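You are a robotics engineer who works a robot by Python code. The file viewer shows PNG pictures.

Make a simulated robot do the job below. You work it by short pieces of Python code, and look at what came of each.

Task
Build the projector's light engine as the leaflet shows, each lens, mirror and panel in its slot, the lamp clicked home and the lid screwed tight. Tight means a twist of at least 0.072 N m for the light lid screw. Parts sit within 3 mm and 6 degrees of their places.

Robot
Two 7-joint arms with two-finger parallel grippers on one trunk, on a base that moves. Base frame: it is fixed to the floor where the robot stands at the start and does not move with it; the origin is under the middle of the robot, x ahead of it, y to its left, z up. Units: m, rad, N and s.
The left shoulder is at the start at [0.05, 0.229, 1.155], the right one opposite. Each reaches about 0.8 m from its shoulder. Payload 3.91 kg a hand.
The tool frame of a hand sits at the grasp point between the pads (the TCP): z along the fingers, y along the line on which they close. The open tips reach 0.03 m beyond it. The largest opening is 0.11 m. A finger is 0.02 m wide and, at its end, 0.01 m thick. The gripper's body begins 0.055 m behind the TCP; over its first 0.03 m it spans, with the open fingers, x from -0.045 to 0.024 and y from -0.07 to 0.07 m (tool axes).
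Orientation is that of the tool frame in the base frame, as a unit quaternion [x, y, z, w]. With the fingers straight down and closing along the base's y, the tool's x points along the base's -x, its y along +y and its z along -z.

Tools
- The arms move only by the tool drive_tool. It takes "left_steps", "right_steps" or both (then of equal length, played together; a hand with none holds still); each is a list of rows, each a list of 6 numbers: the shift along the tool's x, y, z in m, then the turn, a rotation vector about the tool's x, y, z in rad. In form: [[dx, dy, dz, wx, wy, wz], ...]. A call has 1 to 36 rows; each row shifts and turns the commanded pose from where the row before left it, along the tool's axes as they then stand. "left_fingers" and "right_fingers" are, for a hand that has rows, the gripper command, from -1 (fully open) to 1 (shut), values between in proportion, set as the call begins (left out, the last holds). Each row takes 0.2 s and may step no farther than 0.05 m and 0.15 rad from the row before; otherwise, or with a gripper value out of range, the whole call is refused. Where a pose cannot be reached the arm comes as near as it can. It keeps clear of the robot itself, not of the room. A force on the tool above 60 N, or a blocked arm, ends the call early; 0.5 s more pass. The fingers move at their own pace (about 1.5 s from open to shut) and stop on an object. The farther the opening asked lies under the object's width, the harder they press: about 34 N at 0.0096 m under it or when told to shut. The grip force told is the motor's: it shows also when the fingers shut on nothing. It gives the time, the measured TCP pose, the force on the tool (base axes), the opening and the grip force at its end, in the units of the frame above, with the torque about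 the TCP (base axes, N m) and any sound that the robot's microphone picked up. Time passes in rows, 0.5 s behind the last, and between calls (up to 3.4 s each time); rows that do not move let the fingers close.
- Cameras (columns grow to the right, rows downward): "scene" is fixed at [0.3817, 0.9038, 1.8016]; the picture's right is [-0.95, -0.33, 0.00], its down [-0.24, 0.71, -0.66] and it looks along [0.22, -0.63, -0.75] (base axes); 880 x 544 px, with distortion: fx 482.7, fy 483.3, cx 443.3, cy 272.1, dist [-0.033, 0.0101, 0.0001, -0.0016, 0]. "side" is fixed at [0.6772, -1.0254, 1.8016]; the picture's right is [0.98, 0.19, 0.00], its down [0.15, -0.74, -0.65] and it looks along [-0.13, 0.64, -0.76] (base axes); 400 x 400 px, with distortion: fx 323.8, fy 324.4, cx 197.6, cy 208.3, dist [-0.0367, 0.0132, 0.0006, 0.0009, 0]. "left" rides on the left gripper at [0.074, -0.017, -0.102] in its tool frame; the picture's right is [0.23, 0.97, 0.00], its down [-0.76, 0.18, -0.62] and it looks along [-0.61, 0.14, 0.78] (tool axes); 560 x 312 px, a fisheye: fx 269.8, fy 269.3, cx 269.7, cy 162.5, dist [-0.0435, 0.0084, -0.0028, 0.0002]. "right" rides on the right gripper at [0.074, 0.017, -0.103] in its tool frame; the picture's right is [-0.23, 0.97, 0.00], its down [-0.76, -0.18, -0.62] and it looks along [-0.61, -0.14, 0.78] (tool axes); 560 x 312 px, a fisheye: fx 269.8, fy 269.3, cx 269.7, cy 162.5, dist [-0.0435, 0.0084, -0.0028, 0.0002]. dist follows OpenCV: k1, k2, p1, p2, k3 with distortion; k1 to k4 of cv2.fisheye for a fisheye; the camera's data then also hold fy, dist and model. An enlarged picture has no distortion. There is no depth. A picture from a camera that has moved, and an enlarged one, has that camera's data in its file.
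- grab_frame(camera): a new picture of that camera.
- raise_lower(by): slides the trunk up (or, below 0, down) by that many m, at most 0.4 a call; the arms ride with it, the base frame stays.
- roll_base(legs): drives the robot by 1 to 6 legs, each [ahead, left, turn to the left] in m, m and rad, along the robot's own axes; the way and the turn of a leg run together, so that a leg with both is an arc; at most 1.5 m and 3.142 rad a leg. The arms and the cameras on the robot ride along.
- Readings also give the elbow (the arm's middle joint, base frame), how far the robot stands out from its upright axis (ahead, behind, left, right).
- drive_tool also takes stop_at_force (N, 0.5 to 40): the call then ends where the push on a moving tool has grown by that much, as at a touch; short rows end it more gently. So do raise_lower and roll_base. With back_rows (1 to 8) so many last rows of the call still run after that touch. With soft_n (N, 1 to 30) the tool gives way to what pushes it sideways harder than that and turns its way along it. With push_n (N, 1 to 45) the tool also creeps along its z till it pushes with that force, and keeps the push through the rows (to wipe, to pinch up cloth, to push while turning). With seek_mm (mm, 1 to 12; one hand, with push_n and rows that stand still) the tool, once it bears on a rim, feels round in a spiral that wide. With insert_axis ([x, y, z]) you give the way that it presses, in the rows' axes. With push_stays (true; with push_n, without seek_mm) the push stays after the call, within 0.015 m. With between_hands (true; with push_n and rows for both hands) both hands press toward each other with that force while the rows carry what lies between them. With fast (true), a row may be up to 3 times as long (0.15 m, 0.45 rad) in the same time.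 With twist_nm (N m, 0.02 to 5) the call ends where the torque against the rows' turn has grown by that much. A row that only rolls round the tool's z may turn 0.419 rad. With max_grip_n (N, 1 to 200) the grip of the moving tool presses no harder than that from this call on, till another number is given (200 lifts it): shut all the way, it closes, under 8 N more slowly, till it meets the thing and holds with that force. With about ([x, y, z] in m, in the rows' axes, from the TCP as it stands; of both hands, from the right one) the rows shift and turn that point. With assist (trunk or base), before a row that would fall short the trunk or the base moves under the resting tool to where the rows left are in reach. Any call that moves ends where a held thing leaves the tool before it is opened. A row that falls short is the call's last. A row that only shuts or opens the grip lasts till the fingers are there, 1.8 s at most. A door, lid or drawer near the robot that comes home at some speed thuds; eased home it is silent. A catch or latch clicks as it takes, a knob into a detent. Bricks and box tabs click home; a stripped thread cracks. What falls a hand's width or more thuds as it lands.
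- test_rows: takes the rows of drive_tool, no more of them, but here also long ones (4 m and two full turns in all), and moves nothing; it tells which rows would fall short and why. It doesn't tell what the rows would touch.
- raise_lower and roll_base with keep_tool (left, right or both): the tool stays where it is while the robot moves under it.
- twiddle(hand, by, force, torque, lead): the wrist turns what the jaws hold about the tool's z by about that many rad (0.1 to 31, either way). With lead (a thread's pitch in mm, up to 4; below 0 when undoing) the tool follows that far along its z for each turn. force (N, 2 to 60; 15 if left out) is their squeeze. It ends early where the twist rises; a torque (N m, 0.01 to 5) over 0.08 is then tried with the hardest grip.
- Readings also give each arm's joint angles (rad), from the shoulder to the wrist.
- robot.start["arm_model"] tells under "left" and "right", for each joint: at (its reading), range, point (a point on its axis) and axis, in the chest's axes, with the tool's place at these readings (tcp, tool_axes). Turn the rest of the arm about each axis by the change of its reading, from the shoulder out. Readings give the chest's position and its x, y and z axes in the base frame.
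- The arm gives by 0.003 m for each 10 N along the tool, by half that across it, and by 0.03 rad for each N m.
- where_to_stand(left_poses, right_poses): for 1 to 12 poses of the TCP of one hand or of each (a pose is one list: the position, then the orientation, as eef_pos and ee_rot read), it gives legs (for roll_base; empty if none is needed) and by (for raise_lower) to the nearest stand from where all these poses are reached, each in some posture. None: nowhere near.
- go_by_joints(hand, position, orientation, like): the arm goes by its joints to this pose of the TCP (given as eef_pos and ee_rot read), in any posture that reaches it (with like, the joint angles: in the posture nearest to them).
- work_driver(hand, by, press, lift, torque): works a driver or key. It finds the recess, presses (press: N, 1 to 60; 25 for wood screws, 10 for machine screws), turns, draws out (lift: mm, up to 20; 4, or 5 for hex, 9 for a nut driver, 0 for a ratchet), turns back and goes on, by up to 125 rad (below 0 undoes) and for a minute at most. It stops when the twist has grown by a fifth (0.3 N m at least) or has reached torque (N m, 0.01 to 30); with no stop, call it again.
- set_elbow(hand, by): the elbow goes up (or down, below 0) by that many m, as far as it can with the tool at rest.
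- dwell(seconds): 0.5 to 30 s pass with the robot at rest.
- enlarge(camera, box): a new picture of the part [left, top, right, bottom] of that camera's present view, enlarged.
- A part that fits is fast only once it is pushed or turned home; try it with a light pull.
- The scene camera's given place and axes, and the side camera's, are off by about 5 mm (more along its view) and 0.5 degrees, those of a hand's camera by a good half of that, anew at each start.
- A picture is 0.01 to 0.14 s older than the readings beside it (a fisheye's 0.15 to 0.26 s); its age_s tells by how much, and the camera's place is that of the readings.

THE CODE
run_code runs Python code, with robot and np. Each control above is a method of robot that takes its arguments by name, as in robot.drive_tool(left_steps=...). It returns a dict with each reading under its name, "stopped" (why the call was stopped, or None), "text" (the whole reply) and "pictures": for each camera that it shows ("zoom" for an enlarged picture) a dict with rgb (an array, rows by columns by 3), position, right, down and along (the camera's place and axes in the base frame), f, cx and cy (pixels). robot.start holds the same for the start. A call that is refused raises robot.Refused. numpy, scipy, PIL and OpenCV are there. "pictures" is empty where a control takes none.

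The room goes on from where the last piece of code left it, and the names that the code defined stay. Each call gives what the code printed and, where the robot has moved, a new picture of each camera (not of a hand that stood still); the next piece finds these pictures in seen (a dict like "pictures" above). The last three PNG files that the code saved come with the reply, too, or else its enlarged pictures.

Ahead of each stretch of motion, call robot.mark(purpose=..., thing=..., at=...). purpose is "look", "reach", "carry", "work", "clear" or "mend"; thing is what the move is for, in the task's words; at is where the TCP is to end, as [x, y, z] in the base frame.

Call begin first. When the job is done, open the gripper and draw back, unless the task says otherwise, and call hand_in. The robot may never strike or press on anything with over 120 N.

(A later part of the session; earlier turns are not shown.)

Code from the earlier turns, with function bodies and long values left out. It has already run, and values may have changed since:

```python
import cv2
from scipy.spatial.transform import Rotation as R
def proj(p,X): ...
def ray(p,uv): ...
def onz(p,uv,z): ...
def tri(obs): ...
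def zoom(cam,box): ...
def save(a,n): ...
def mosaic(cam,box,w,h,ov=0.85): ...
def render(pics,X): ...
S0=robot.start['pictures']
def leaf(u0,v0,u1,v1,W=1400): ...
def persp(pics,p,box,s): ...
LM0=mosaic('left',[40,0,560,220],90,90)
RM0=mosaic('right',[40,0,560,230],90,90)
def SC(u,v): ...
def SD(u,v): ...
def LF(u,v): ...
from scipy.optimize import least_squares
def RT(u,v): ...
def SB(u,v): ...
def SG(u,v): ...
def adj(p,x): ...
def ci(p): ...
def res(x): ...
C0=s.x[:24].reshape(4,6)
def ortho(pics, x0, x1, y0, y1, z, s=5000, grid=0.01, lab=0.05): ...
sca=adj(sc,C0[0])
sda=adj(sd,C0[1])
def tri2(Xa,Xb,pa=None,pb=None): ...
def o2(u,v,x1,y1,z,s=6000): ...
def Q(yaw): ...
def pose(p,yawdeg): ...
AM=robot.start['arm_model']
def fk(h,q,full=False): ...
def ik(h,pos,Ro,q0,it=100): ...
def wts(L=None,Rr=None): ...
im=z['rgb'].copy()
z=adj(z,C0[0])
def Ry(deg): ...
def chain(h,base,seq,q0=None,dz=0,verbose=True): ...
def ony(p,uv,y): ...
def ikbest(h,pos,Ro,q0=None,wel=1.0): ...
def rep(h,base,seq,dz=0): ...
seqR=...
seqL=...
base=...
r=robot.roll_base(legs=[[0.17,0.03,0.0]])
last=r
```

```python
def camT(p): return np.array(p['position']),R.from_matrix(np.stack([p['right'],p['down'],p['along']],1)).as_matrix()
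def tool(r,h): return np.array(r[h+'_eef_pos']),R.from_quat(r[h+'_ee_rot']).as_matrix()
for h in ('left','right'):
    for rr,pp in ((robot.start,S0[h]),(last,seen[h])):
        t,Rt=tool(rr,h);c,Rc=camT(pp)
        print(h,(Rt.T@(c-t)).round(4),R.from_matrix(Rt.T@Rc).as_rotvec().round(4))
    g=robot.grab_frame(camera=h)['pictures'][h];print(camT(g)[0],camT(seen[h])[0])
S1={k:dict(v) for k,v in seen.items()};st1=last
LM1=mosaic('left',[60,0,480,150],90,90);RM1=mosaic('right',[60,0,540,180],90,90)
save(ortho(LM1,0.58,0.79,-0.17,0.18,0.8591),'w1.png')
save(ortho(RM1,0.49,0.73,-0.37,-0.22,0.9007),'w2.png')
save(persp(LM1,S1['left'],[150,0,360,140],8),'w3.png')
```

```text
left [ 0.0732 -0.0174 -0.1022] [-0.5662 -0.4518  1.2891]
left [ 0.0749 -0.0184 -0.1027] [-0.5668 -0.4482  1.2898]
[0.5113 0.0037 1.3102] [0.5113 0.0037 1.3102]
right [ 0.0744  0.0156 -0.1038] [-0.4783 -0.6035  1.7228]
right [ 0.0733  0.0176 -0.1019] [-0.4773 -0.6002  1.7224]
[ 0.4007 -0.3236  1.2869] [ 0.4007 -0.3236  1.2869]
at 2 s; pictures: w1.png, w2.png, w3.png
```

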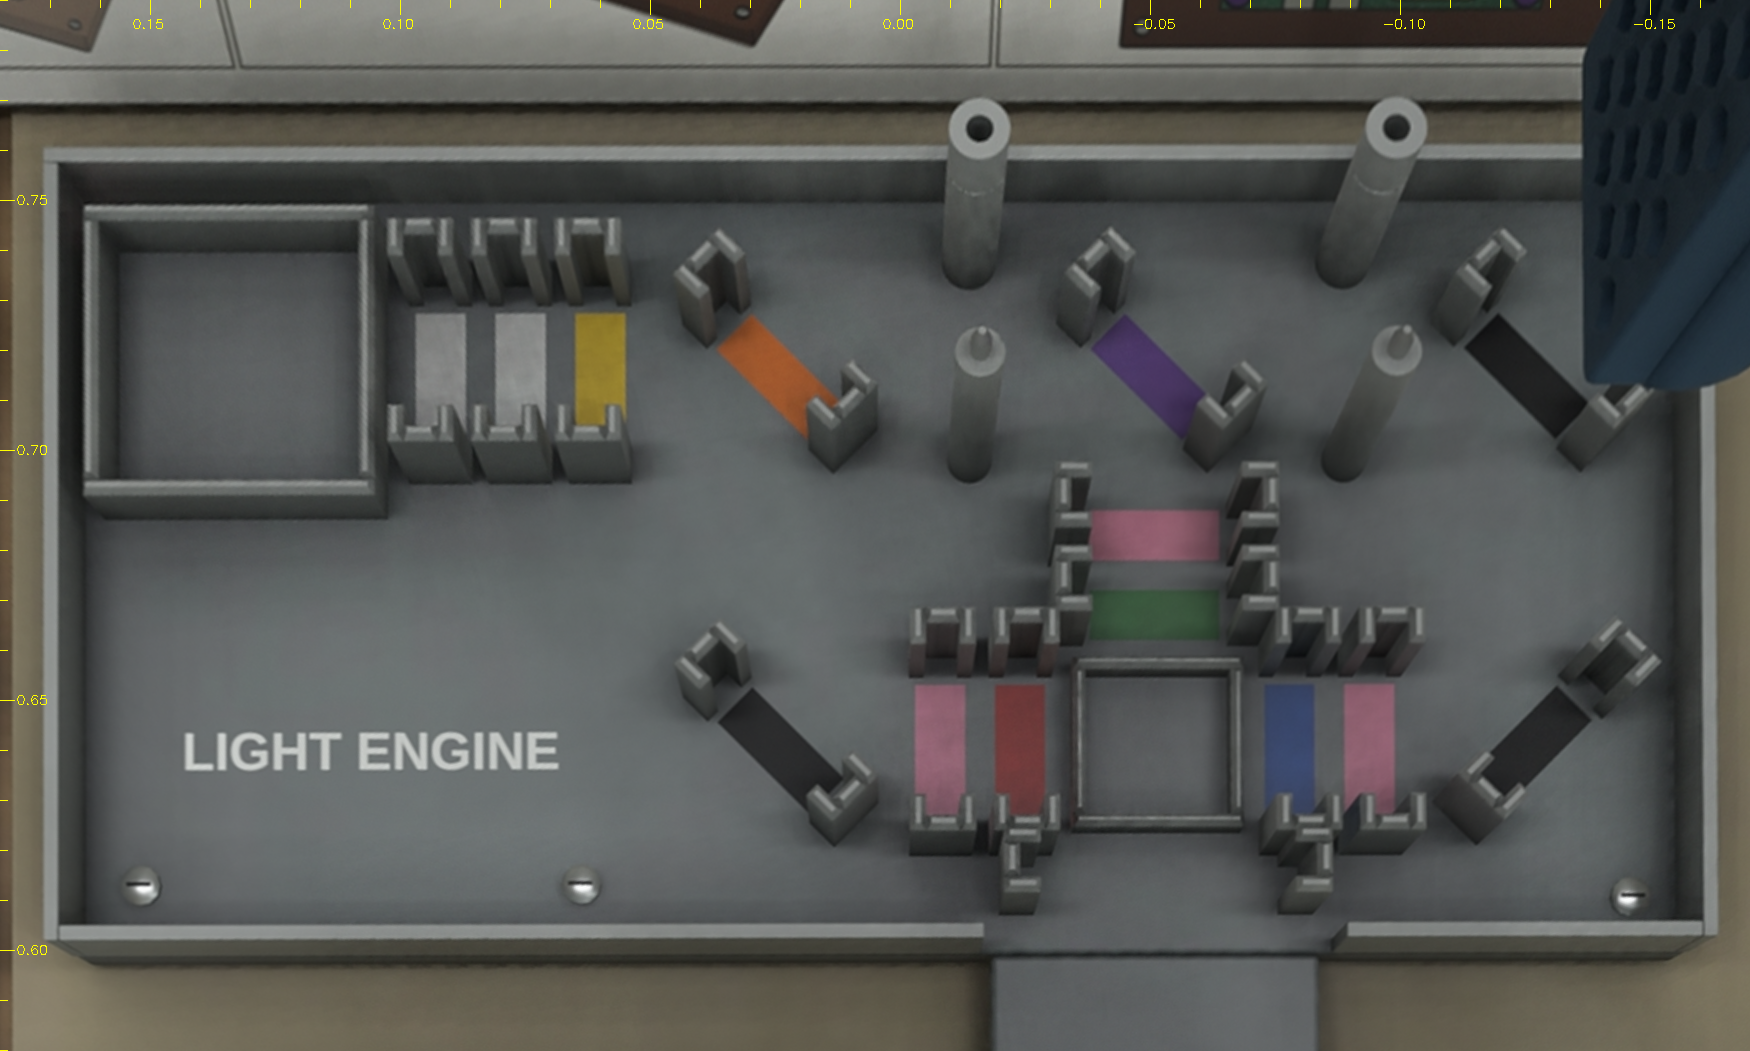

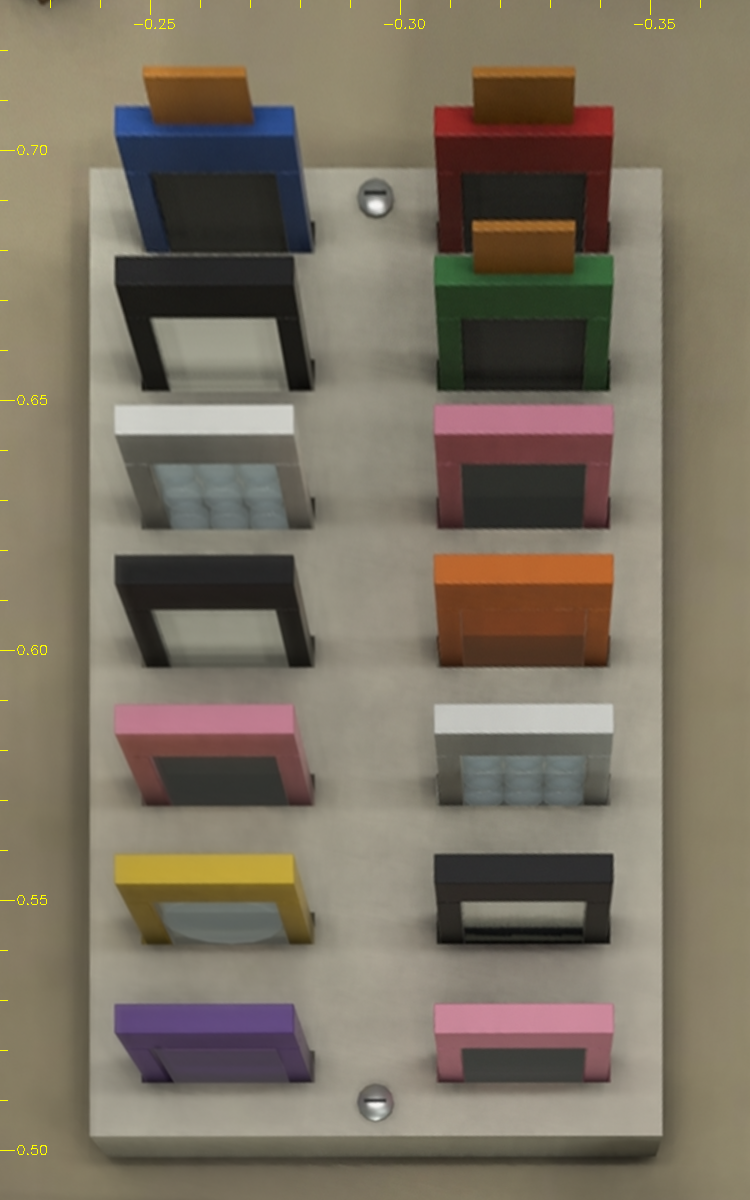

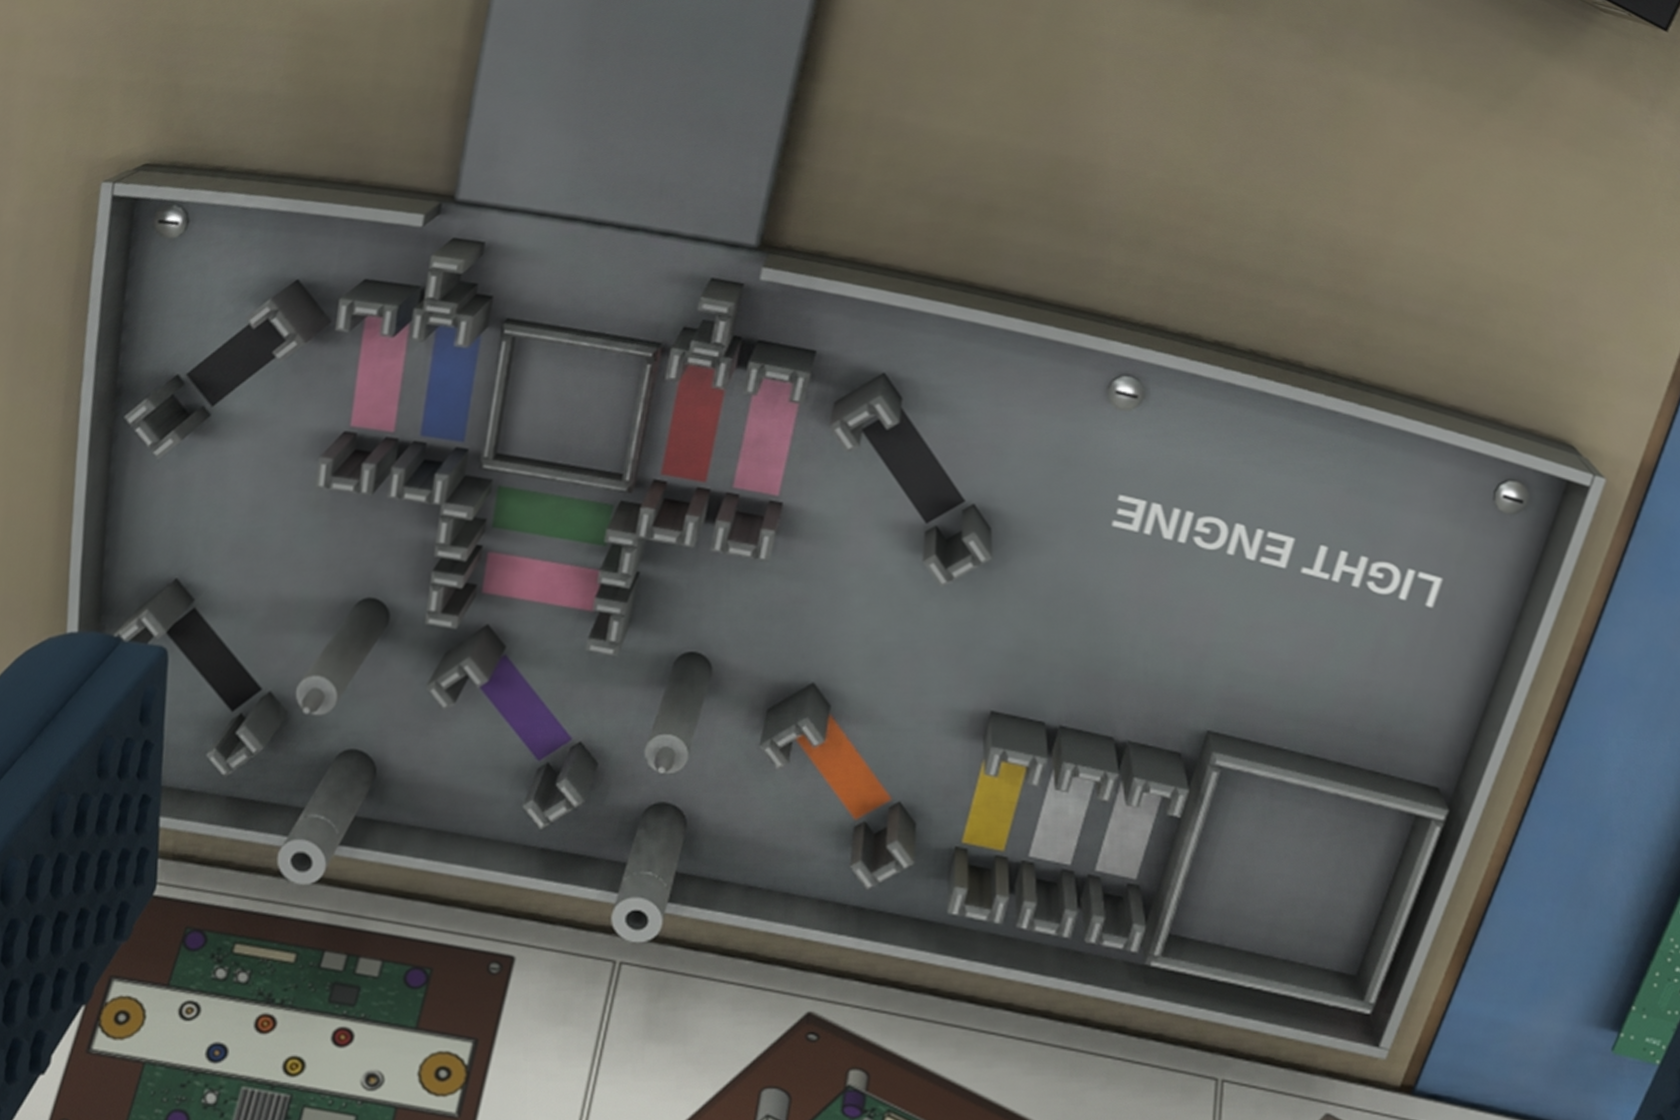

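```python
from scipy.ndimage import map_coordinates, gaussian_filter1d
s2=np.sqrt(.5)
# slots: name -> (dx,dy,angle of long axis in deg)
SL={'w1':(.075,.143,0),'w2':(.075,.127,0),'yellow':(.075,.111,0),'orange':(.075,.075,45),'purple':(.075,0,45),'m3':(.075,-.075,45),
 'm1':(0,.075,45),'m2':(0,-.075,-45),'red':(0,.027,0),'pL':(0,.043,0),'blue':(0,-.027,0),'pR':(0,-.043,0),'green':(.027,0,90),'pF':(.043,0,90)}
RK={ 'purple':(0,0),'yellow':(1,0),'pA':(2,0),'mA':(3,0),'wA':(4,0),'mB':(5,0),'blue':(6,0),
     'pB':(0,1),'mC':(1,1),'wB':(2,1),'orange':(3,1),'pC':(4,1),'green':(5,1),'red':(6,1)}
OR={'ch':np.array([0.6405,-0.051,0.8591]),'rk':np.array([0.5255,-0.262,0.9007])}
def ax(a): a=np.radians(a);return np.array([np.cos(a),np.sin(a),0]),np.array([-np.sin(a),np.cos(a),0])
EZ=np.array([0,0,1.])
def rect_samples(c,a,hl,hw,step=0.002,inset=0.001):
    e1,e2=ax(a);out=[]
    for s in (1,-1):
        for t in np.linspace(-hl+inset,hl-inset,max(2,int(2*hl/step))): out.append((c+e1*t+s*hw*e2,s*e2))
        for t in np.linspace(-hw+inset,hw-inset,max(2,int(2*hw/step))): out.append((c+e2*t+s*hl*e1,s*e1))
    return out
def circ_samples(c,r,n=16):
    return [(c+r*np.array([np.cos(a),np.sin(a),0]),np.array([np.cos(a),np.sin(a),0])) for a in np.arange(n)*2*np.pi/n]
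placed=set();inrack=set(RK)
def boxes():
    B=[]
    for k,(x,y,a) in SL.items():
        e1,e2=ax(a);c=np.array([x,y,0])+OR['ch']
        for s in (1,-1): B.append((c+s*.018*e1+EZ*.011,a,np.array([.0037,.007,.0115])))
        if k in placed: B.append((c+EZ*.021,a,np.array([.0185,.0035,.022])))
        if k in placed and k in('red','green','blue'): B.append((c+EZ*.046,a,np.array([.011,.002,.008])))
    for x in (.098,.058):
        for y in (.0375,-.0375): B.append((OR['ch']+[x,y,.0235],0,np.array([.006,.006,.0235])))
    B.append((OR['ch']+[0,0,.004],0,np.array([.017,.017,.004])))
    B.append((OR['ch']+[.075,.182,.006],0,np.array([.0285,.0285,.007])))
    for s in (1,-1): B.append((OR['ch']+[-.029,s*.027,.011],90,np.array([.0037,.007,.0115])))
    if 'lamp' in placed: B.append((OR['ch']+[.075,.182,.03],0,np.array([.026,.026,.033])))
    if 'prism' in placed: B.append((OR['ch']+[0,0,.02],0,np.array([.0145,.0145,.02])));B.append((OR['ch']+[0,0,.05],0,np.array([.007,.007,.022])))
    if 'lens' in placed: B.append((OR['ch']+[-.065,0,.024],0,np.array([.04,.026,.026])))
    if 'lid' in placed: B.append((OR['ch']+[.078,.027,.051],0,np.array([.029,.128,.003])))
    for k in inrack:
        if k in('red','green','blue'): B.append((OR['rk']+[RK[k][0]*.03,-RK[k][1]*.064,.0065],90,np.array([.0105,.0015,.006])))
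    return B
def occl(X,o,B):
    m=np.zeros(len(X),bool)
    for c,a,hs in B:
        e1,e2=ax(a);M=np.stack([e1,e2,EZ]);p=(X-c)@M.T;d=(o-X)@M.T
        with np.errstate(all='ignore'):
            t1=(-hs-p)/d;t2=(hs-p)/d
        lo=np.minimum(t1,t2).max(1);hi=np.maximum(t1,t2).min(1)
        m|=(lo<hi)&(hi>1e-3)&(lo<1)
    return m
def model():
    E=[]
    for k,(x,y,a) in SL.items():
        if k not in placed: E+=[('ch',k,p,n) for p,n in rect_samples(np.array([x,y,0]),a,.013,.005)]
    if 'lid' not in placed:
      for y in (.0375,-.0375):
        E+=[('ch','post%+d'%np.sign(y),p,n) for p,n in circ_samples(np.array([.098,y,.048]),.0024)]
    for k in inrack:
        if k[0]!='m': E+=[('rk','r_'+k,p,n) for p,n in rect_samples(np.array([RK[k][0]*.03,-RK[k][1]*.064,0]),90,.018,.003)]
    return E
def samp(pics,X):
    out=np.full(X.shape[:-1]+(3,),np.nan);best=np.zeros(X.shape[:-1][:1])
    for p in pics:
        if 'g' not in p: p['g']=cv2.GaussianBlur(p['rgb'].astype(np.float32),(0,0),1.0)
        uv=proj(p,X).astype(np.float32);H_,W_=p['rgb'].shape[:2]
        w=np.minimum(np.minimum(uv[...,0],W_-1-uv[...,0]),np.minimum(uv[...,1],H_-1-uv[...,1])).reshape(len(X),-1).min(1)
        w=w*(((X-p['position'])@p['along']).reshape(len(X),-1).min(1)>0)
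        m=w>best
        if m.any():
            u=uv[m].reshape(m.sum(),-1,2)
            out[m]=cv2.remap(p['g'],u[...,0],u[...,1],cv2.INTER_LINEAR).reshape(out[m].shape);best[m]=w[m]
    return out
def find_edges(pics,X,N,search=0.001,thr=12):
    t=np.arange(-search-0.0004,search+0.00041,0.00005);T=np.cross(EZ,N)
    P=X[:,None,None]+t[None,:,None,None]*N[:,None,None]+np.array([-.0004,0,.0004])[None,None,:,None]*T[:,None,None]
    I=samp(pics,P).mean(2);ok=~np.isnan(I).any((1,2));I=np.nan_to_num(I)
    G=np.linalg.norm(gaussian_filter1d(I,3,axis=1,order=1,mode='nearest'),axis=2)
    j=G[:,6:-6].argmax(1)+6;i=np.arange(len(X))
    ok&=(j>6)&(j<len(t)-7)
    a,b,c=G[i,j-1],G[i,j],G[i,j+1];d=0.5*(a-c)/(a-2*b+c-1e-9)
    ok&=b*10>thr
    return t[j]+np.clip(d,-1,1)*0.00005,ok,b*10
# hand camera mount corrections, in camera axes
MC={'left':np.zeros(6),'right':np.zeros(6)}
def cor(p,x):
    q=dict(p);c,Rc=camT(p);q['position']=c+Rc@x[:3];M=Rc@R.from_rotvec(x[3:]).as_matrix()
    q['right'],q['down'],q['along']=M.T;return q
def corr(pics,h): return [cor(p,MC[h]) for p in pics]
def observe(pics,h,search=0.001,shift=None,E=None):
    E=model() if E is None else E;pc=corr(pics,h);o=pc[0]['position']
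    Xl=np.array([e[2] for e in E]);N=np.array([e[3] for e in E]);g=np.array([e[0] for e in E])
    X=Xl+np.array([OR[k] for k in g]);B=boxes()
    vis=~(occl(X+N*.0006,o,B)|occl(X-N*.0006,o,B))
    if shift is not None: X=X+np.array([shift.get(k,np.zeros(3)) for k in g])
    d,ok,st=find_edges(pc,X,N,search);ok&=vis
    Xo=X+d[:,None]*N;c,Rc=camT(pc[0]);dirs=(Xo-c)@Rc
    return dict(h=h,T=camT(pics[0]),dirs=dirs[ok],Xl=Xl[ok],N=N[ok],g=g[ok],name=np.array([e[1] for e in E])[ok],d=d[ok])
def oresid(ob,mc,ORG):
    c,Rc=ob['T'];o=c+Rc@mc[:3];D=ob['dirs']@(Rc@R.from_rotvec(mc[3:]).as_matrix()).T
    X=ob['Xl']+np.array([ORG[k] for k in ob['g']])
    P=o+D*((X[:,2]-o[2])/D[:,2])[:,None]
    return ((P-X)*ob['N']).sum(1)
def summ(ob):
    r=oresid(ob,MC[ob['h']],OR)
    for k in np.unique(ob['name']):
        m=ob['name']==k
        if m.sum()<6: continue
        A=np.c_[ob['N'][m,:2],np.ones(m.sum())]
        s=least_squares(lambda x:np.r_[(A@x-r[m])/1e-4,x/1e-3],np.zeros(3),loss='cauchy')
        print(k,m.sum(),(s.x*1000).round(2),'mad %.2f'%(np.median(abs(s.fun[:-3]))*.1))
def coarse(pics,h,g,rng=0.005):
    E=[e for e in model() if e[0]==g];pc=corr(pics,h)
    X=np.array([e[2] for e in E])+OR[g];N=np.array([e[3] for e in E]);vis=~occl(X,pc[0]['position'],boxes());X=X[vis];N=N[vis]
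    ds=np.arange(-rng,rng+1e-6,0.0005);D=np.array([[a,b,0] for a in ds for b in ds])
    P=X[:,None,None]+D[None,:,None]+np.array([-.0005,.0005])[None,None,:,None]*N[:,None,None]
    I=samp(pc,P);sc_=np.nanmean(np.minimum(np.linalg.norm(I[:,:,0]-I[:,:,1],axis=-1),50),0)
    return D[sc_.argmax()]
OB=[]
for pics,h in ((LM0,'left'),(LM1,'left'),(RM0,'right'),(RM1,'right')):
    sh={g:coarse(pics,h,g) for g in OR};print(h,sh)
    ob=observe(pics,h,0.001,sh);OB.append(ob);print(len(ob['d']))
summ(OB[1]);summ(OB[3])
```

```text
left {'ch': array([-0.0005, -0.0015,  0.    ]), 'rk': array([-0.005, -0.001,  0.   ])}
61
left {'ch': array([-5.00000000e-04, -4.33680869e-18,  0.00000000e+00]), 'rk': array([-4.50000000e-03, -4.33680869e-18,  0.00000000e+00])}
680
right {'ch': array([-0.0015,  0.0035,  0.    ]), 'rk': array([ 0.005, -0.005,  0.   ])}
7
right {'ch': array([0.005, 0.004, 0.   ]), 'rk': array([0.0005, 0.0015, 0.    ])}
606
blue 16 [ 0.    0.2  -0.04] mad 0.03
green 11 [-0.36 -1.05 -0.  ] mad 0.01
m1 28 [-0.47  0.02 -0.05] mad 0.02
m2 22 [-0.17  0.35 -0.07] mad 0.02
m3 32 [-0.6   0.7  -0.09] mad 0.04
orange 27 [-0.94  0.05 -0.02] mad 0.02
pF 28 [-0.46  0.27 -0.07] mad 0.02
pL 26 [-0.37  0.08  0.02] mad 0.02
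pR 27 [-0.23  0.2   0.03] mad 0.03
post+1 16 [-1.06 -0.28 -0.08] mad 0.02
post-1 16 [-0.9   0.21 -0.07] mad 0.01
purple 24 [-0.58  0.58 -0.03] mad 0.03
r_blue 16 [-3.86  0.59 -0.3 ] mad 0.02
r_green 8 [-5.29  0.77 -0.11] mad 0.04
r_orange 41 [-4.61  0.32 -0.12] mad 0.05
r_pA 40 [-4.54 -0.55 -0.18] mad 0.05
r_pC 38 [-4.97  0.57 -0.15] mad 0.05
r_purple 38 [-4.19 -0.61  0.09] mad 0.04
r_red 7 [-4.83  0.29  0.69] mad 0.01
r_wA 42 [-5.13  0.12 -0.05] mad 0.06
r_wB 42 [-4.38  0.08 -0.13] mad 0.04
r_yellow 40 [-4.31 -0.71 -0.11] mad 0.05
red 25 [-0.37  0.11 -0.03] mad 0.02
w1 23 [-1.15 -0.07  0.02] mad 0.02
w2 24 [-1.11 -0.03  0.01] mad 0.01
yellow 23 [-1.08  0.02  0.01] mad 0.01
blue 14 [ 0.    3.86 -0.06] mad 0.05
m1 13 [ 6.14  3.99 -0.05] mad 0.01
m2 31 [ 5.52  4.65 -0.07] mad 0.05
pF 6 [ 0.43  4.04 -0.13] mad 0.02
pL 15 [0.18 4.06 0.03] mad 0.05
pR 13 [0.   3.85 0.06] mad 0.04
post+1 10 [ 6.12  2.83 -0.44] mad 0.07
purple 6 [ 1.92 -0.52 -0.  ] mad 0.02
r_blue 31 [0.34 1.12 0.  ] mad 0.05
r_green 30 [0.8  0.97 0.3 ] mad 0.04
r_orange 42 [ 0.76  1.28 -0.06] mad 0.02
r_pA 42 [ 0.81  1.31 -0.13] mad 0.08
r_pB 42 [ 0.94  1.2  -0.12] mad 0.04
r_pC 42 [ 0.63  1.2  -0.09] mad 0.03
r_purple 41 [ 0.97  1.24 -0.09] mad 0.02
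r_red 32 [ 0.33  1.31 -0.02] mad 0.03
r_wA 42 [ 0.63  1.21 -0.06] mad 0.02
r_wB 42 [ 0.92  1.35 -0.07] mad 0.03
r_yellow 42 [ 0.88  1.27 -0.09] mad 0.06
red 13 [ 1.88 -0.19  4.15] mad 0.04
w1 14 [5.81 3.81 0.2 ] mad 0.07
w2 13 [0.42 3.97 0.02] mad 0.06
yellow 24 [0.42 4.01 0.04] mad 0.04
at 2 s; pictures: none, as the robot has not moved
```

```python
ZPRI=[]  # (group,z,sigma)
def BA(verbose=True):
    def unp(x): return {'left':x[:6],'right':x[6:12]},{'ch':x[12:15],'rk':x[15:18]}
    n=len(OB)
    def f(x):
        mc,O=unp(x);r=[x[:12]/np.tile([.0025]*3+[.004]*3,2),[(O['ch'][2]-.8591)/.002,(O['rk'][2]-O['ch'][2]-.0416)/.001]]
        for i,ob in enumerate(OB):
            dx=x[18+6*i:24+6*i];r.append(dx/np.array([.0001]*3+[.0002]*3))
            if len(ob['d'])==0: continue
            e=oresid(ob,mc[ob['h']]+dx,O)/1e-4
            r.append(np.sign(e)*np.sqrt(np.log1p(e*e))*np.where(ob['g']=='rk',0.35,0.6))
        return np.concatenate(r)
    x0=np.r_[MC['left'],MC['right'],OR['ch'],OR['rk'],np.zeros(6*n)]
    s=least_squares(f,x0,x_scale=1e-3,max_nfev=60)
    mc,O=unp(s.x)
    for h in MC: MC[h]=mc[h].copy()
    for g in OR: OR[g]=O[g].copy()
    if verbose:
        sd_=np.sqrt(np.diag(np.linalg.inv(s.jac.T@s.jac)))
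        print('MC',{h:(MC[h]*1000).round(2) for h in MC},'\nOR',{g:OR[g].round(5) for g in OR},'\nsd',(sd_[:18]*1000).round(2))
        print('per view',[(ob['h'][0],len(ob['d']),round(float(np.median(abs(oresid(ob,MC[ob['h']]+s.x[18+6*i:24+6*i],OR))))*1000,3)) for i,ob in enumerate(OB) if len(ob['d'])])
        print('pose dev',(np.abs(s.x[18:]).reshape(-1,6).max(1)*1000).round(2))
OB=[OB[1],observe(RM1,'right',0.001,{'rk':np.array([.0007,.0013,0]),'ch':np.array([.0058,.004,0])})]
BA();BA()
for pics,h in ((LM0,'left'),(LM1,'left'),(RM0,'right'),(RM1,'right')):
    print(h,{g:coarse(pics,h,g).round(4) for g in OR})
```

```text
MC {'left': array([ 1.52,  2.11,  1.13, -7.32, -3.99,  0.03]), 'right': array([-2.45, -1.75,  0.11, -2.72,  0.18,  0.97])} 
OR {'ch': array([ 0.64587, -0.0499 ,  0.85959]), 'rk': array([ 0.52595, -0.26291,  0.89936])} 
sd [1.78 1.63 1.52 1.01 0.56 0.38 1.78 1.63 1.52 0.8  0.38 0.32 1.79 1.78
 1.33 1.79 1.78 1.33]
per view [('l', 680, 0.056), ('r', 650, 0.069)]
pose dev [0.02 0.01]
MC {'left': array([ 1.52,  2.12,  1.13, -7.32, -3.99,  0.03]), 'right': array([-2.45, -1.75,  0.11, -2.72,  0.18,  0.97])} 
OR {'ch': array([ 0.64587, -0.0499 ,  0.85959]), 'rk': array([ 0.52595, -0.26291,  0.89936])} 
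sd [1.78 1.63 1.52 1.01 0.56 0.38 1.78 1.63 1.52 0.8  0.38 0.32 1.79 1.78
 1.33 1.79 1.78 1.33]
per view [('l', 680, 0.056), ('r', 650, 0.069)]
pose dev [0.02 0.01]
left {'ch': array([ 0.002 , -0.0015,  0.    ]), 'rk': array([ 0.001 , -0.0025,  0.    ])}
left {'ch': array([-0., -0.,  0.]), 'rk': array([-0., -0.,  0.])}
right {'ch': array([-0.0025,  0.0045,  0.    ]), 'rk': array([ 0.005, -0.004,  0.   ])}
right {'ch': array([-0., -0.,  0.]), 'rk': array([-0., -0.,  0.])}
at 2 s; pictures: none, as the robot has not moved
```

```python
from scipy.spatial.transform import Slerp
MS={'left':[],'right':[]}
def addM(r,p,h):
    t,Rt=tool(r,h);c,Rc=camT(p);MS[h].append(np.r_[Rt.T@(c-t),R.from_matrix(Rt.T@Rc).as_rotvec()])
for h in MS: addM(robot.start,S0[h],h);addM(st1,S1[h],h)
NOM={'left':np.array([.074,-.017,-.102]),'right':np.array([.074,.017,-.103])}
def mount(h):
    m=np.mean(MS[h],0);n=len(MS[h]);t=(m[:3]*n+NOM[h]*6)/(n+6)
    return t,R.from_rotvec(m[3:]).as_matrix()
def tool_from(p,h):
    c,Rc=camT(p);t,Rm=mount(h);Rt=Rc@Rm.T;return c-Rt@t,Rt
def now(h): return tool_from(robot.grab_frame(camera=h)['pictures'][h],h)
def yawof(Rt): return np.degrees(np.arctan2(-Rt[0,1],Rt[1,1]))
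def tilt(Rt): return np.degrees(Rt[:2,2]).round(2)
def rows_from(p0,R0,poses):
    rows=[]
    for p,Rm in poses:
        rows.append(list(R0.T@(p-p0))+list(R.from_matrix(R0.T@Rm).as_rotvec()));p0,R0=p,Rm
    return [[float(v) for v in r] for r in rows]
def plan(p0,R0,wps,vmax=0.04,wmax=0.14,blend=0.025,n=None,ease=True):
    # wps: list of (pos,Rmatrix); rounded corners; eased speed
    P=[np.array(p0,float)]+[np.array(w[0],float) for w in wps];Rs=[R0]+[w[1] for w in wps]
    dp=[];dr=[];
    for i in range(len(P)-1):
        rv=R.from_matrix(Rs[i+1]@Rs[i].T).as_rotvec()
        L=max(np.linalg.norm(P[i+1]-P[i])/vmax,np.linalg.norm(rv)/wmax);m=max(1,int(round(L*40)))
        dp+=[(P[i+1]-P[i])/m]*m;dr+=[rv/m]*m
    dp=np.array(dp);dr=np.array(dr);k=max(1,int(blend/vmax*40*2))
    if ease:
        ker=np.ones(k)/k
        dp=np.stack([np.convolve(dp[:,j],ker) for j in range(3)],1);dr=np.stack([np.convolve(dr[:,j],ker) for j in range(3)],1)
    PP=np.vstack([P[0],P[0]+np.cumsum(dp,0)]);RR=[R.from_matrix(R0)]
    for v in dr: RR.append(R.from_rotvec(v)*RR[-1])
    N=len(PP)-1;n=max(1,int(np.ceil(N/40))) if n is None else n
    idx=np.round(np.linspace(0,N,n+1)[1:]).astype(int)
    out=[(PP[i],RR[i].as_matrix()) for i in idx];out[-1]=(P[-1],Rs[-1]);return out
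def gcmd(gap): return float(np.clip(1-gap/0.055,-1,1))
def brief(r,h):
    print(h,'t',r['time'],'stopped',r['stopped'],'pos',r[h+'_eef_pos'],'F',r[h+'_force'],'T',r[h+'_ft_torque'],'gap',r[h+'_finger_gap'],'grip',r[h+'_finger_force'],'q',r[h+'_joint angles'])
    known=('time','left_','right_','trunk','robot x','stands','chest')
    ex=[l for l in r['text'].split('\n') if not l.startswith(known)]
    if ex: print('   ',ex)
def test(h,wps,start=None):
    p0,R0=now(h) if start is None else start
    print(robot.test_rows(**{h+'_steps':rows_from(p0,R0,wps)})['text'])
for h in MS:
    p,Rt=now(h);print(h,p.round(4),yawof(Rt).round(2),tilt(Rt))
test('left',[([.476,.118,.975],Ry(-7.5)),([.476,.118,.929],Ry(-7.5)),([.476,.118,1.0],Ry(-7.5)),([.719,.131,1.0],Ry(0)),([.719,.131,.936],Ry(0)),([.719,.131,1.0],Ry(0)),([.5,.032,1.0],Ry(12)),([.5,.032,.93],Ry(12)),([.5,.032,1.0],Ry(12)),([.644,-.05,1.0],Ry(0)),([.644,-.05,.93],Ry(0))])
wp=[([.53,-.33,1.09],Ry(-90)),([.585,-.327,1.0],Ry(-180)),([.585,-.327,.92],Ry(-180)),([.585,-.327,1.0],Ry(-180)),([.719,.092,1.0],Ry(-90)),([.719,.092,.92],Ry(-90))]
test('right',[(np.array(p),r_) for p,r_ in wp])
```

```text
left [0.5852 0.021  1.208 ] 0.13 [-0.06 -0.05]
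right [ 0.4745 -0.3407  1.1839] -0.08 [-0.07 -0.08]
Traceback (most recent call last):
  File "code17", line 48, in <module>
    test('left',[([.476,.118,.975],Ry(-7.5)),([.476,.118,.929],Ry(-7.5)),([.476,.118,1.0],Ry(-7.5)),([.719,.131,1.0],Ry(0)),([.719,.131,.936],Ry(0)),([.719,.131,1.0],Ry(0)),([.5,.032,1.0],Ry(12)),([.5,.032,.93],Ry(12)),([.5,.032,1.0],Ry(12)),([.644,-.05,1.0],Ry(0)),([.644,-.05,.93],Ry(0))])
    ~~~~^^^^^^^^^^^^^^^^^^^^^^^^^^^^^^^^^^^^^^^^^^^^^^^^^^^^^^^^^^^^^^^^^^^^^^^^^^^^^^^^^^^^^^^^^^^^^^^^^^^^^^^^^^^^^^^^^^^^^^^^^^^^^^^^^^^^^^^^^^^^^^^^^^^^^^^^^^^^^^^^^^^^^^^^^^^^^^^^^^^^^^^^^^^^^^^^^^^^^^^^^^^^^^^^^^^^^^^^^^^^^^^^^^^^^^^^^^^^^^^^^^^^^^^^^^^^^^^^^^^^^^^^^^^^^^^^^^^^^^^^^^^
  File "code17", line 45, in test
    print(robot.test_rows(**{h+'_steps':rows_from(p0,R0,wps)})['text'])
                                        ~~~~~~~~~^^^^^^^^^^^
  File "code17", line 18, in rows_from
    rows.append(list(R0.T@(p-p0))+list(R.from_matrix(R0.T@Rm).as_rotvec()));p0,R0=p,Rm
                           ~^~~
TypeError: unsupported operand type(s) for -: 'list' and 'list'
at 2 s; pictures: none, as the robot has not moved
```

```python
def rows_from(p0,R0,poses):
    rows=[];p0=np.array(p0,float)
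    for p,Rm in poses:
        p=np.array(p,float)
        rows.append(list(R0.T@(p-p0))+list(R.from_matrix(R0.T@Rm).as_rotvec()));p0,R0=p,Rm
    return [[float(v) for v in r] for r in rows]
test('left',[([.476,.118,.975],Ry(-7.5)),([.476,.118,.929],Ry(-7.5)),([.476,.118,1.0],Ry(-7.5)),([.719,.131,1.0],Ry(0)),([.719,.131,.936],Ry(0)),([.719,.131,1.0],Ry(0)),([.5,.032,1.0],Ry(12)),([.5,.032,.93],Ry(12)),([.5,.032,1.0],Ry(12)),([.644,-.05,1.0],Ry(0)),([.644,-.05,.93],Ry(0))])
wp=[([.53,-.33,1.09],Ry(-90)),([.585,-.327,1.0],Ry(-180)),([.585,-.327,.92],Ry(-180)),([.585,-.327,1.0],Ry(-180)),([.719,.092,1.0],Ry(-90)),([.719,.092,.92],Ry(-90))]
test('right',wp)
```

```text
every row is in reach
right hand would fall short: row 5, 6 (row 5: joint 1, 2 at its end (1 is at the shoulder); short by 0.224 m and 0.803 rad; another posture of the arm reaches the last pose; with assist the robot looks for a place from which the rows are in reach)
at 2 s; pictures: scene, side
```

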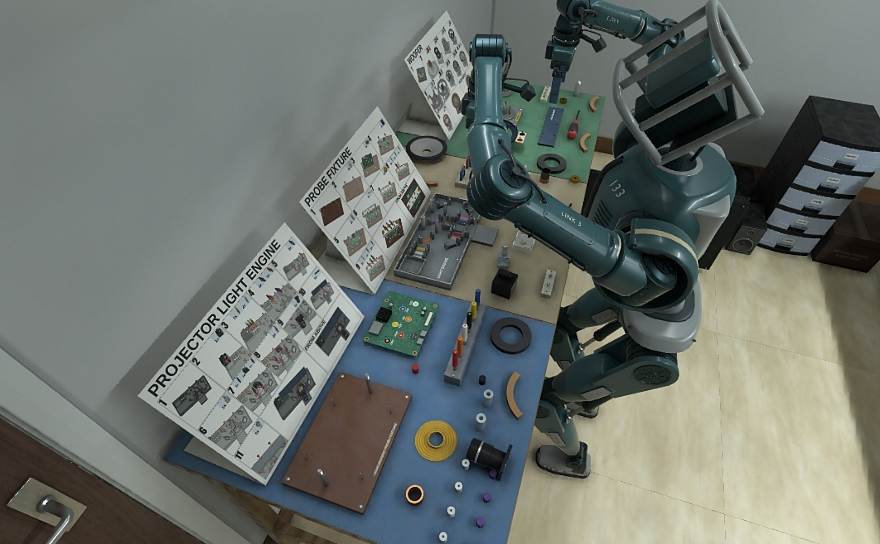

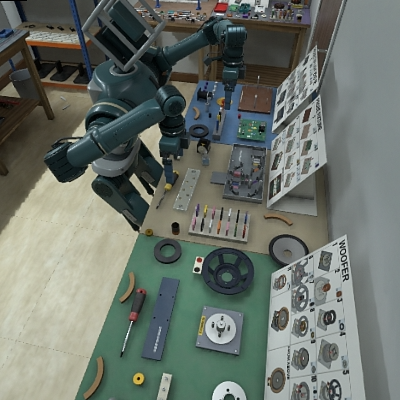

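```python
CMD={}
def go(h,wps,gap=None,vmax=0.04,wmax=0.14,blend=0.025,n=None,start=None,hold=0,ease=True,quiet=False,**kw):
    global last
    p0,R0=(CMD.get(h) or now(h)) if start is None else start
    poses=plan(p0,R0,wps,vmax,wmax,blend,n,ease)
    rows=rows_from(p0,R0,poses)+[[0.]*6]*hold
    a={h+'_steps':rows}
    if gap is not None: a[h+'_fingers']=gcmd(gap)
    r=robot.drive_tool(**a,**kw);last=r
    after(r,h,poses[-1],quiet);return r
def after(r,h,tgt=None,quiet=False):
    p=robot.grab_frame(camera=h)['pictures'][h];addM(r,p,h)
    t,Rt=tool_from(p,h)
    if not quiet:
        brief(r,h)
        print('   at',t.round(4),'yaw %.2f'%yawof(Rt),'tilt',tilt(Rt),*( ['err mm',((t-tgt[0])*1000).round(2),'rot mrad',(R.from_matrix(Rt@tgt[1].T).as_rotvec()*1000).round(1)] if tgt is not None else []))
robot.mark(purpose='reach',thing='lamp',at=[0.476,0.118,0.929])
go('left',[([.4765,.118,1.03],Ry(-7.5)),([.4765,.118,.975],Ry(-7.5))],gap=0.04)
LM2=mosaic('left',[100,0,480,200],90,90)
save(persp(LM2,seen['left'] if False else robot.grab_frame(camera='left')['pictures']['left'],[100,0,480,200],4.5),'w1.png')
```

```text
left t 3.9 stopped None pos [0.4789, 0.1212, 0.9739] F [-0.4, 0.0, 0.1] T [0.01, -0.02, -0.02] gap 0.0407 grip 0.0 q [1.761, 0.607, -1.728, 2.272, -1.484, 1.433, -1.628]
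    ["left joints allow a turn about the tool's z of: [1.396, -5.061]"]
   at [0.4786 0.1203 0.9747] yaw -7.69 tilt [ 0.17 -0.01] err mm [ 2.09  2.35 -0.29] rot mrad [-0.1 -3.  -3.4]
at 4 s; pictures: scene, left, side, w1.png
```

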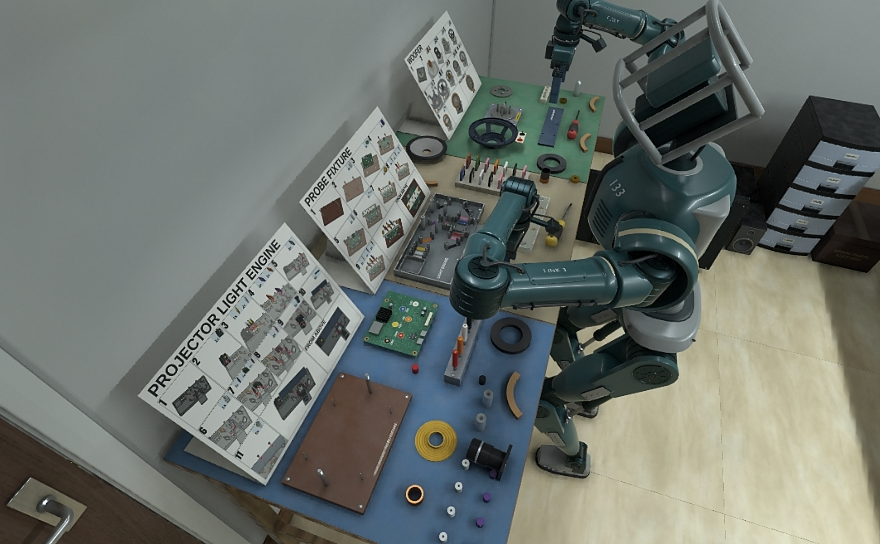

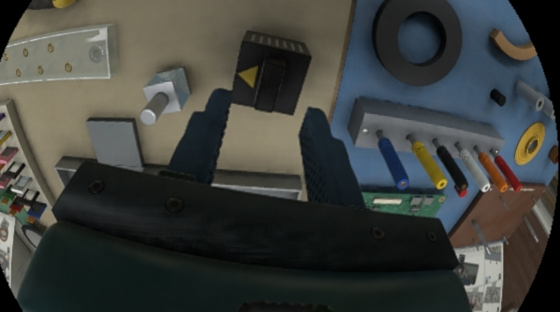

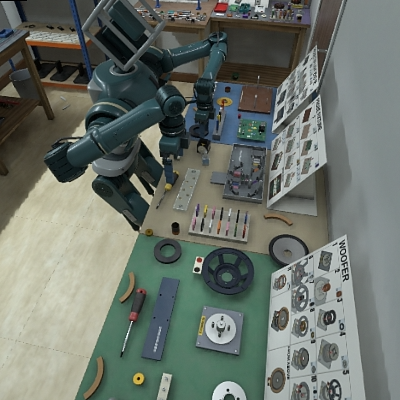

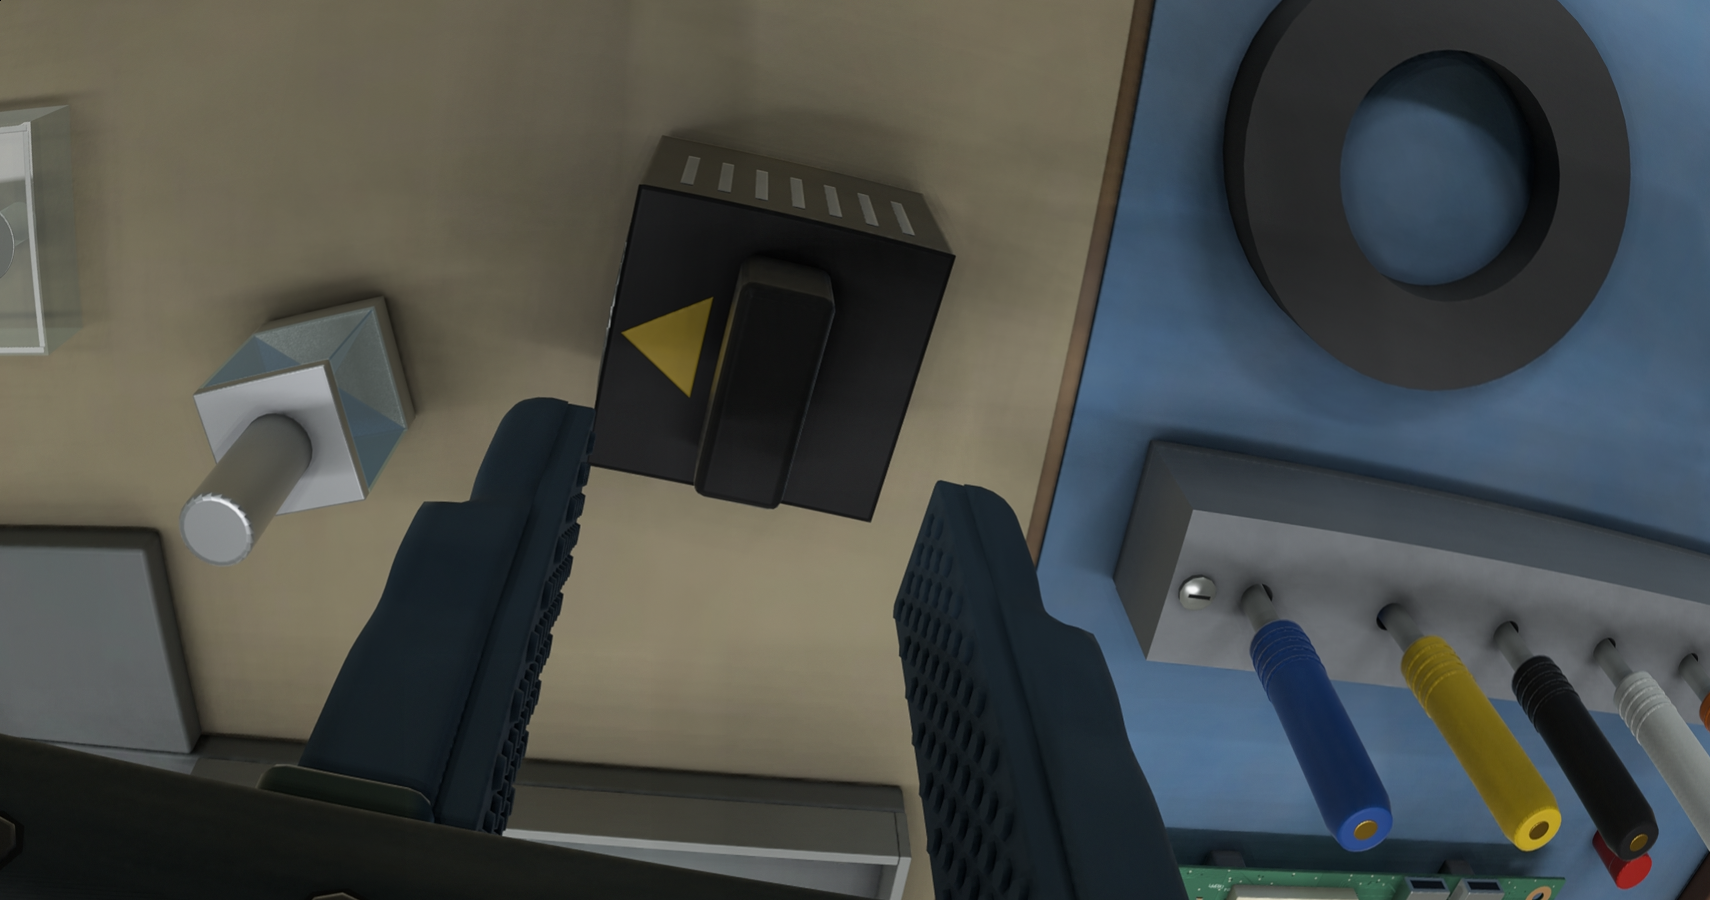

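```python
def G(h): return robot.grab_frame(camera=h)['pictures'][h]
def PX(p,box,s,u,v): return (p,np.array([box[0]+u/s,box[1]+v/s]))
g2=G('left');g2c=cor(g2,MC['left']);t2,R2=tool_from(g2,'left')
b=[100,0,480,200]
def P2(u,v): return PX(g2c,b,4.5,u,v)
cs=[(640,184),(955,256),(871,521),(590,465)]
for z in (0.896,0.897,0.898):
    C=np.array([onz(*P2(*c),z) for c in cs]);print(z,C.mean(0).round(4),[round(float(np.linalg.norm(C[i]-C[i-1])),4) for i in range(4)],np.degrees(np.arctan2(*(C[2]-C[1]+C[3]-C[0])[1::-1])))
for a,c in (((640,184),o2(360,554,.54,.16,.9)),((590,465),o2(398,260,.54,.16,.9)),((871,521),o2(105,219,.54,.16,.9))):
    print(tri([P2(*a),(sca,proj(sca,c))]))
print('bottom',onz(*P2(664,136),0.851),onz(*P2(921,195),0.851))
print('prism',tri([P2(215,530),(sca,SC(841,739)[1]),(sda,SD(501,191)[1])]))
cs=[(195,395),(327,364),(364,498)]
C=np.array([onz(*P2(*c),0.8885) for c in cs]);print(C,np.linalg.norm(C[1]-C[0]),np.linalg.norm(C[2]-C[1]),np.degrees(np.arctan2(*(C[2]-C[1])[1::-1])),np.degrees(np.arctan2(*(C[1]-C[0])[1::-1])))
def toolview(pics,h,plane,val,a0,a1,b0,b1,s=10000,T=None):
    t,Rt=tool_from(pics[0],h) if T is None else T
    A,B_=np.meshgrid(np.arange(a0,a1,1/s),np.arange(b0,b1,1/s))
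    Xl=np.stack([np.full_like(A,val),A,B_],-1) if plane=='x' else np.stack([-B_,A,np.full_like(A,val)],-1)
    im=render(corr(pics,h),t+Xl@Rt.T).copy()
    for a in np.arange(np.ceil(a0/.005)*.005,a1,.005):
        u=int(round((a-a0)*s));cv2.line(im,(u,0),(u,10),(255,255,0),1);cv2.putText(im,'%d'%round(a*1000),(u-8,24),0,0.4,(255,255,0),1)
    for b_ in np.arange(np.ceil(b0/.005)*.005,b1,.005):
        v=int(round((b_-b0)*s));cv2.line(im,(0,v),(10,v),(255,255,0),1);cv2.putText(im,'%d'%round(b_*1000*(1 if plane=='x' else -1)),(12,v+4),0,0.4,(255,255,0),1)
    return im
def gam(im,g=0.6): return (255*(im/255.)**g).astype(np.uint8)
save(np.vstack([gam(toolview(LM2,'left','x',0.01,-.045,.045,-.02,.04)),gam(toolview(LM2,'left','z',0.03,-.045,.045,-.025,.025))]),'w1.png')
```

```text
0.896 [0.4757 0.1208 0.896 ] [0.0495, 0.0492, 0.0493, 0.0485] -7.425379315119263
0.897 [0.4753 0.1207 0.897 ] [0.0492, 0.049, 0.049, 0.0483] -7.425379315119277
0.898 [0.4749 0.1207 0.898 ] [0.049, 0.0487, 0.0487, 0.048] -7.425379315119261
(array([0.44730035, 0.09980618, 0.8995957 ]), array([0.0004, 0.0004]))
(array([0.49608909, 0.09356133, 0.89917683]), array([0.0008, 0.0008]))
(array([0.5031997 , 0.14114993, 0.89785547]), array([0.0007, 0.0007]))
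bottom [0.44852226 0.09968106 0.851     ] [0.45557682 0.14840167 0.851     ]
prism (array([0.49971733, 0.03322665, 0.91907933]), array([0.0011, 0.0011, 0.0003]))
[[0.48888122 0.01882382 0.8885    ]
 [0.48289435 0.04567447 0.8885    ]
 [0.50953948 0.05071554 0.8885    ]] 0.027509991364877202 0.02711780727119023 10.713326050218429 102.5695848522833
at 4 s; pictures: w1.png
```

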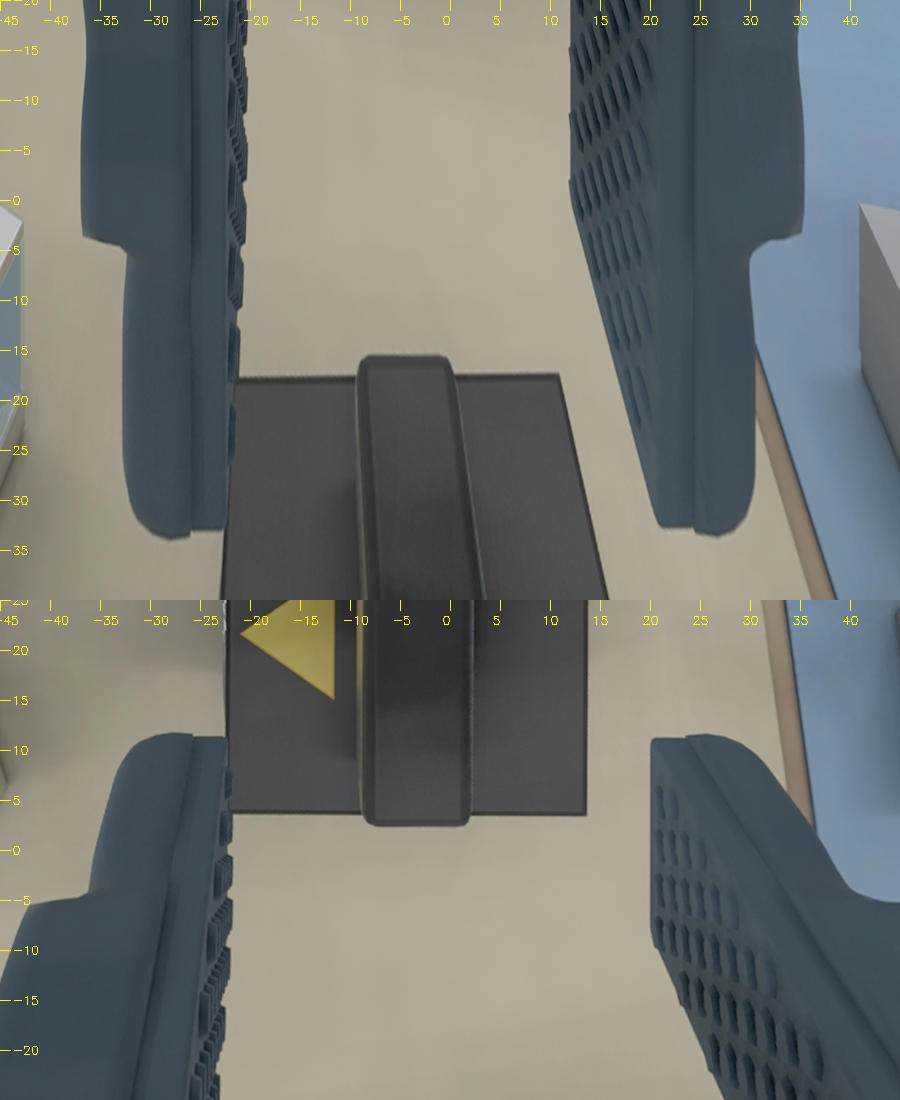

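```python
a=gam(toolview(LM1,'left','z',0.03,-.075,.075,-.02,.02))
b=gam(toolview(RM1,'right','z',0.03,-.075,.075,-.02,.02))
c=gam(toolview(LM2,'left','z',0.03,-.075,.075,-.02,.02))
save(np.vstack([a,c,b]),'w1.png')
```

```text
at 4 s; pictures: w1.png
```

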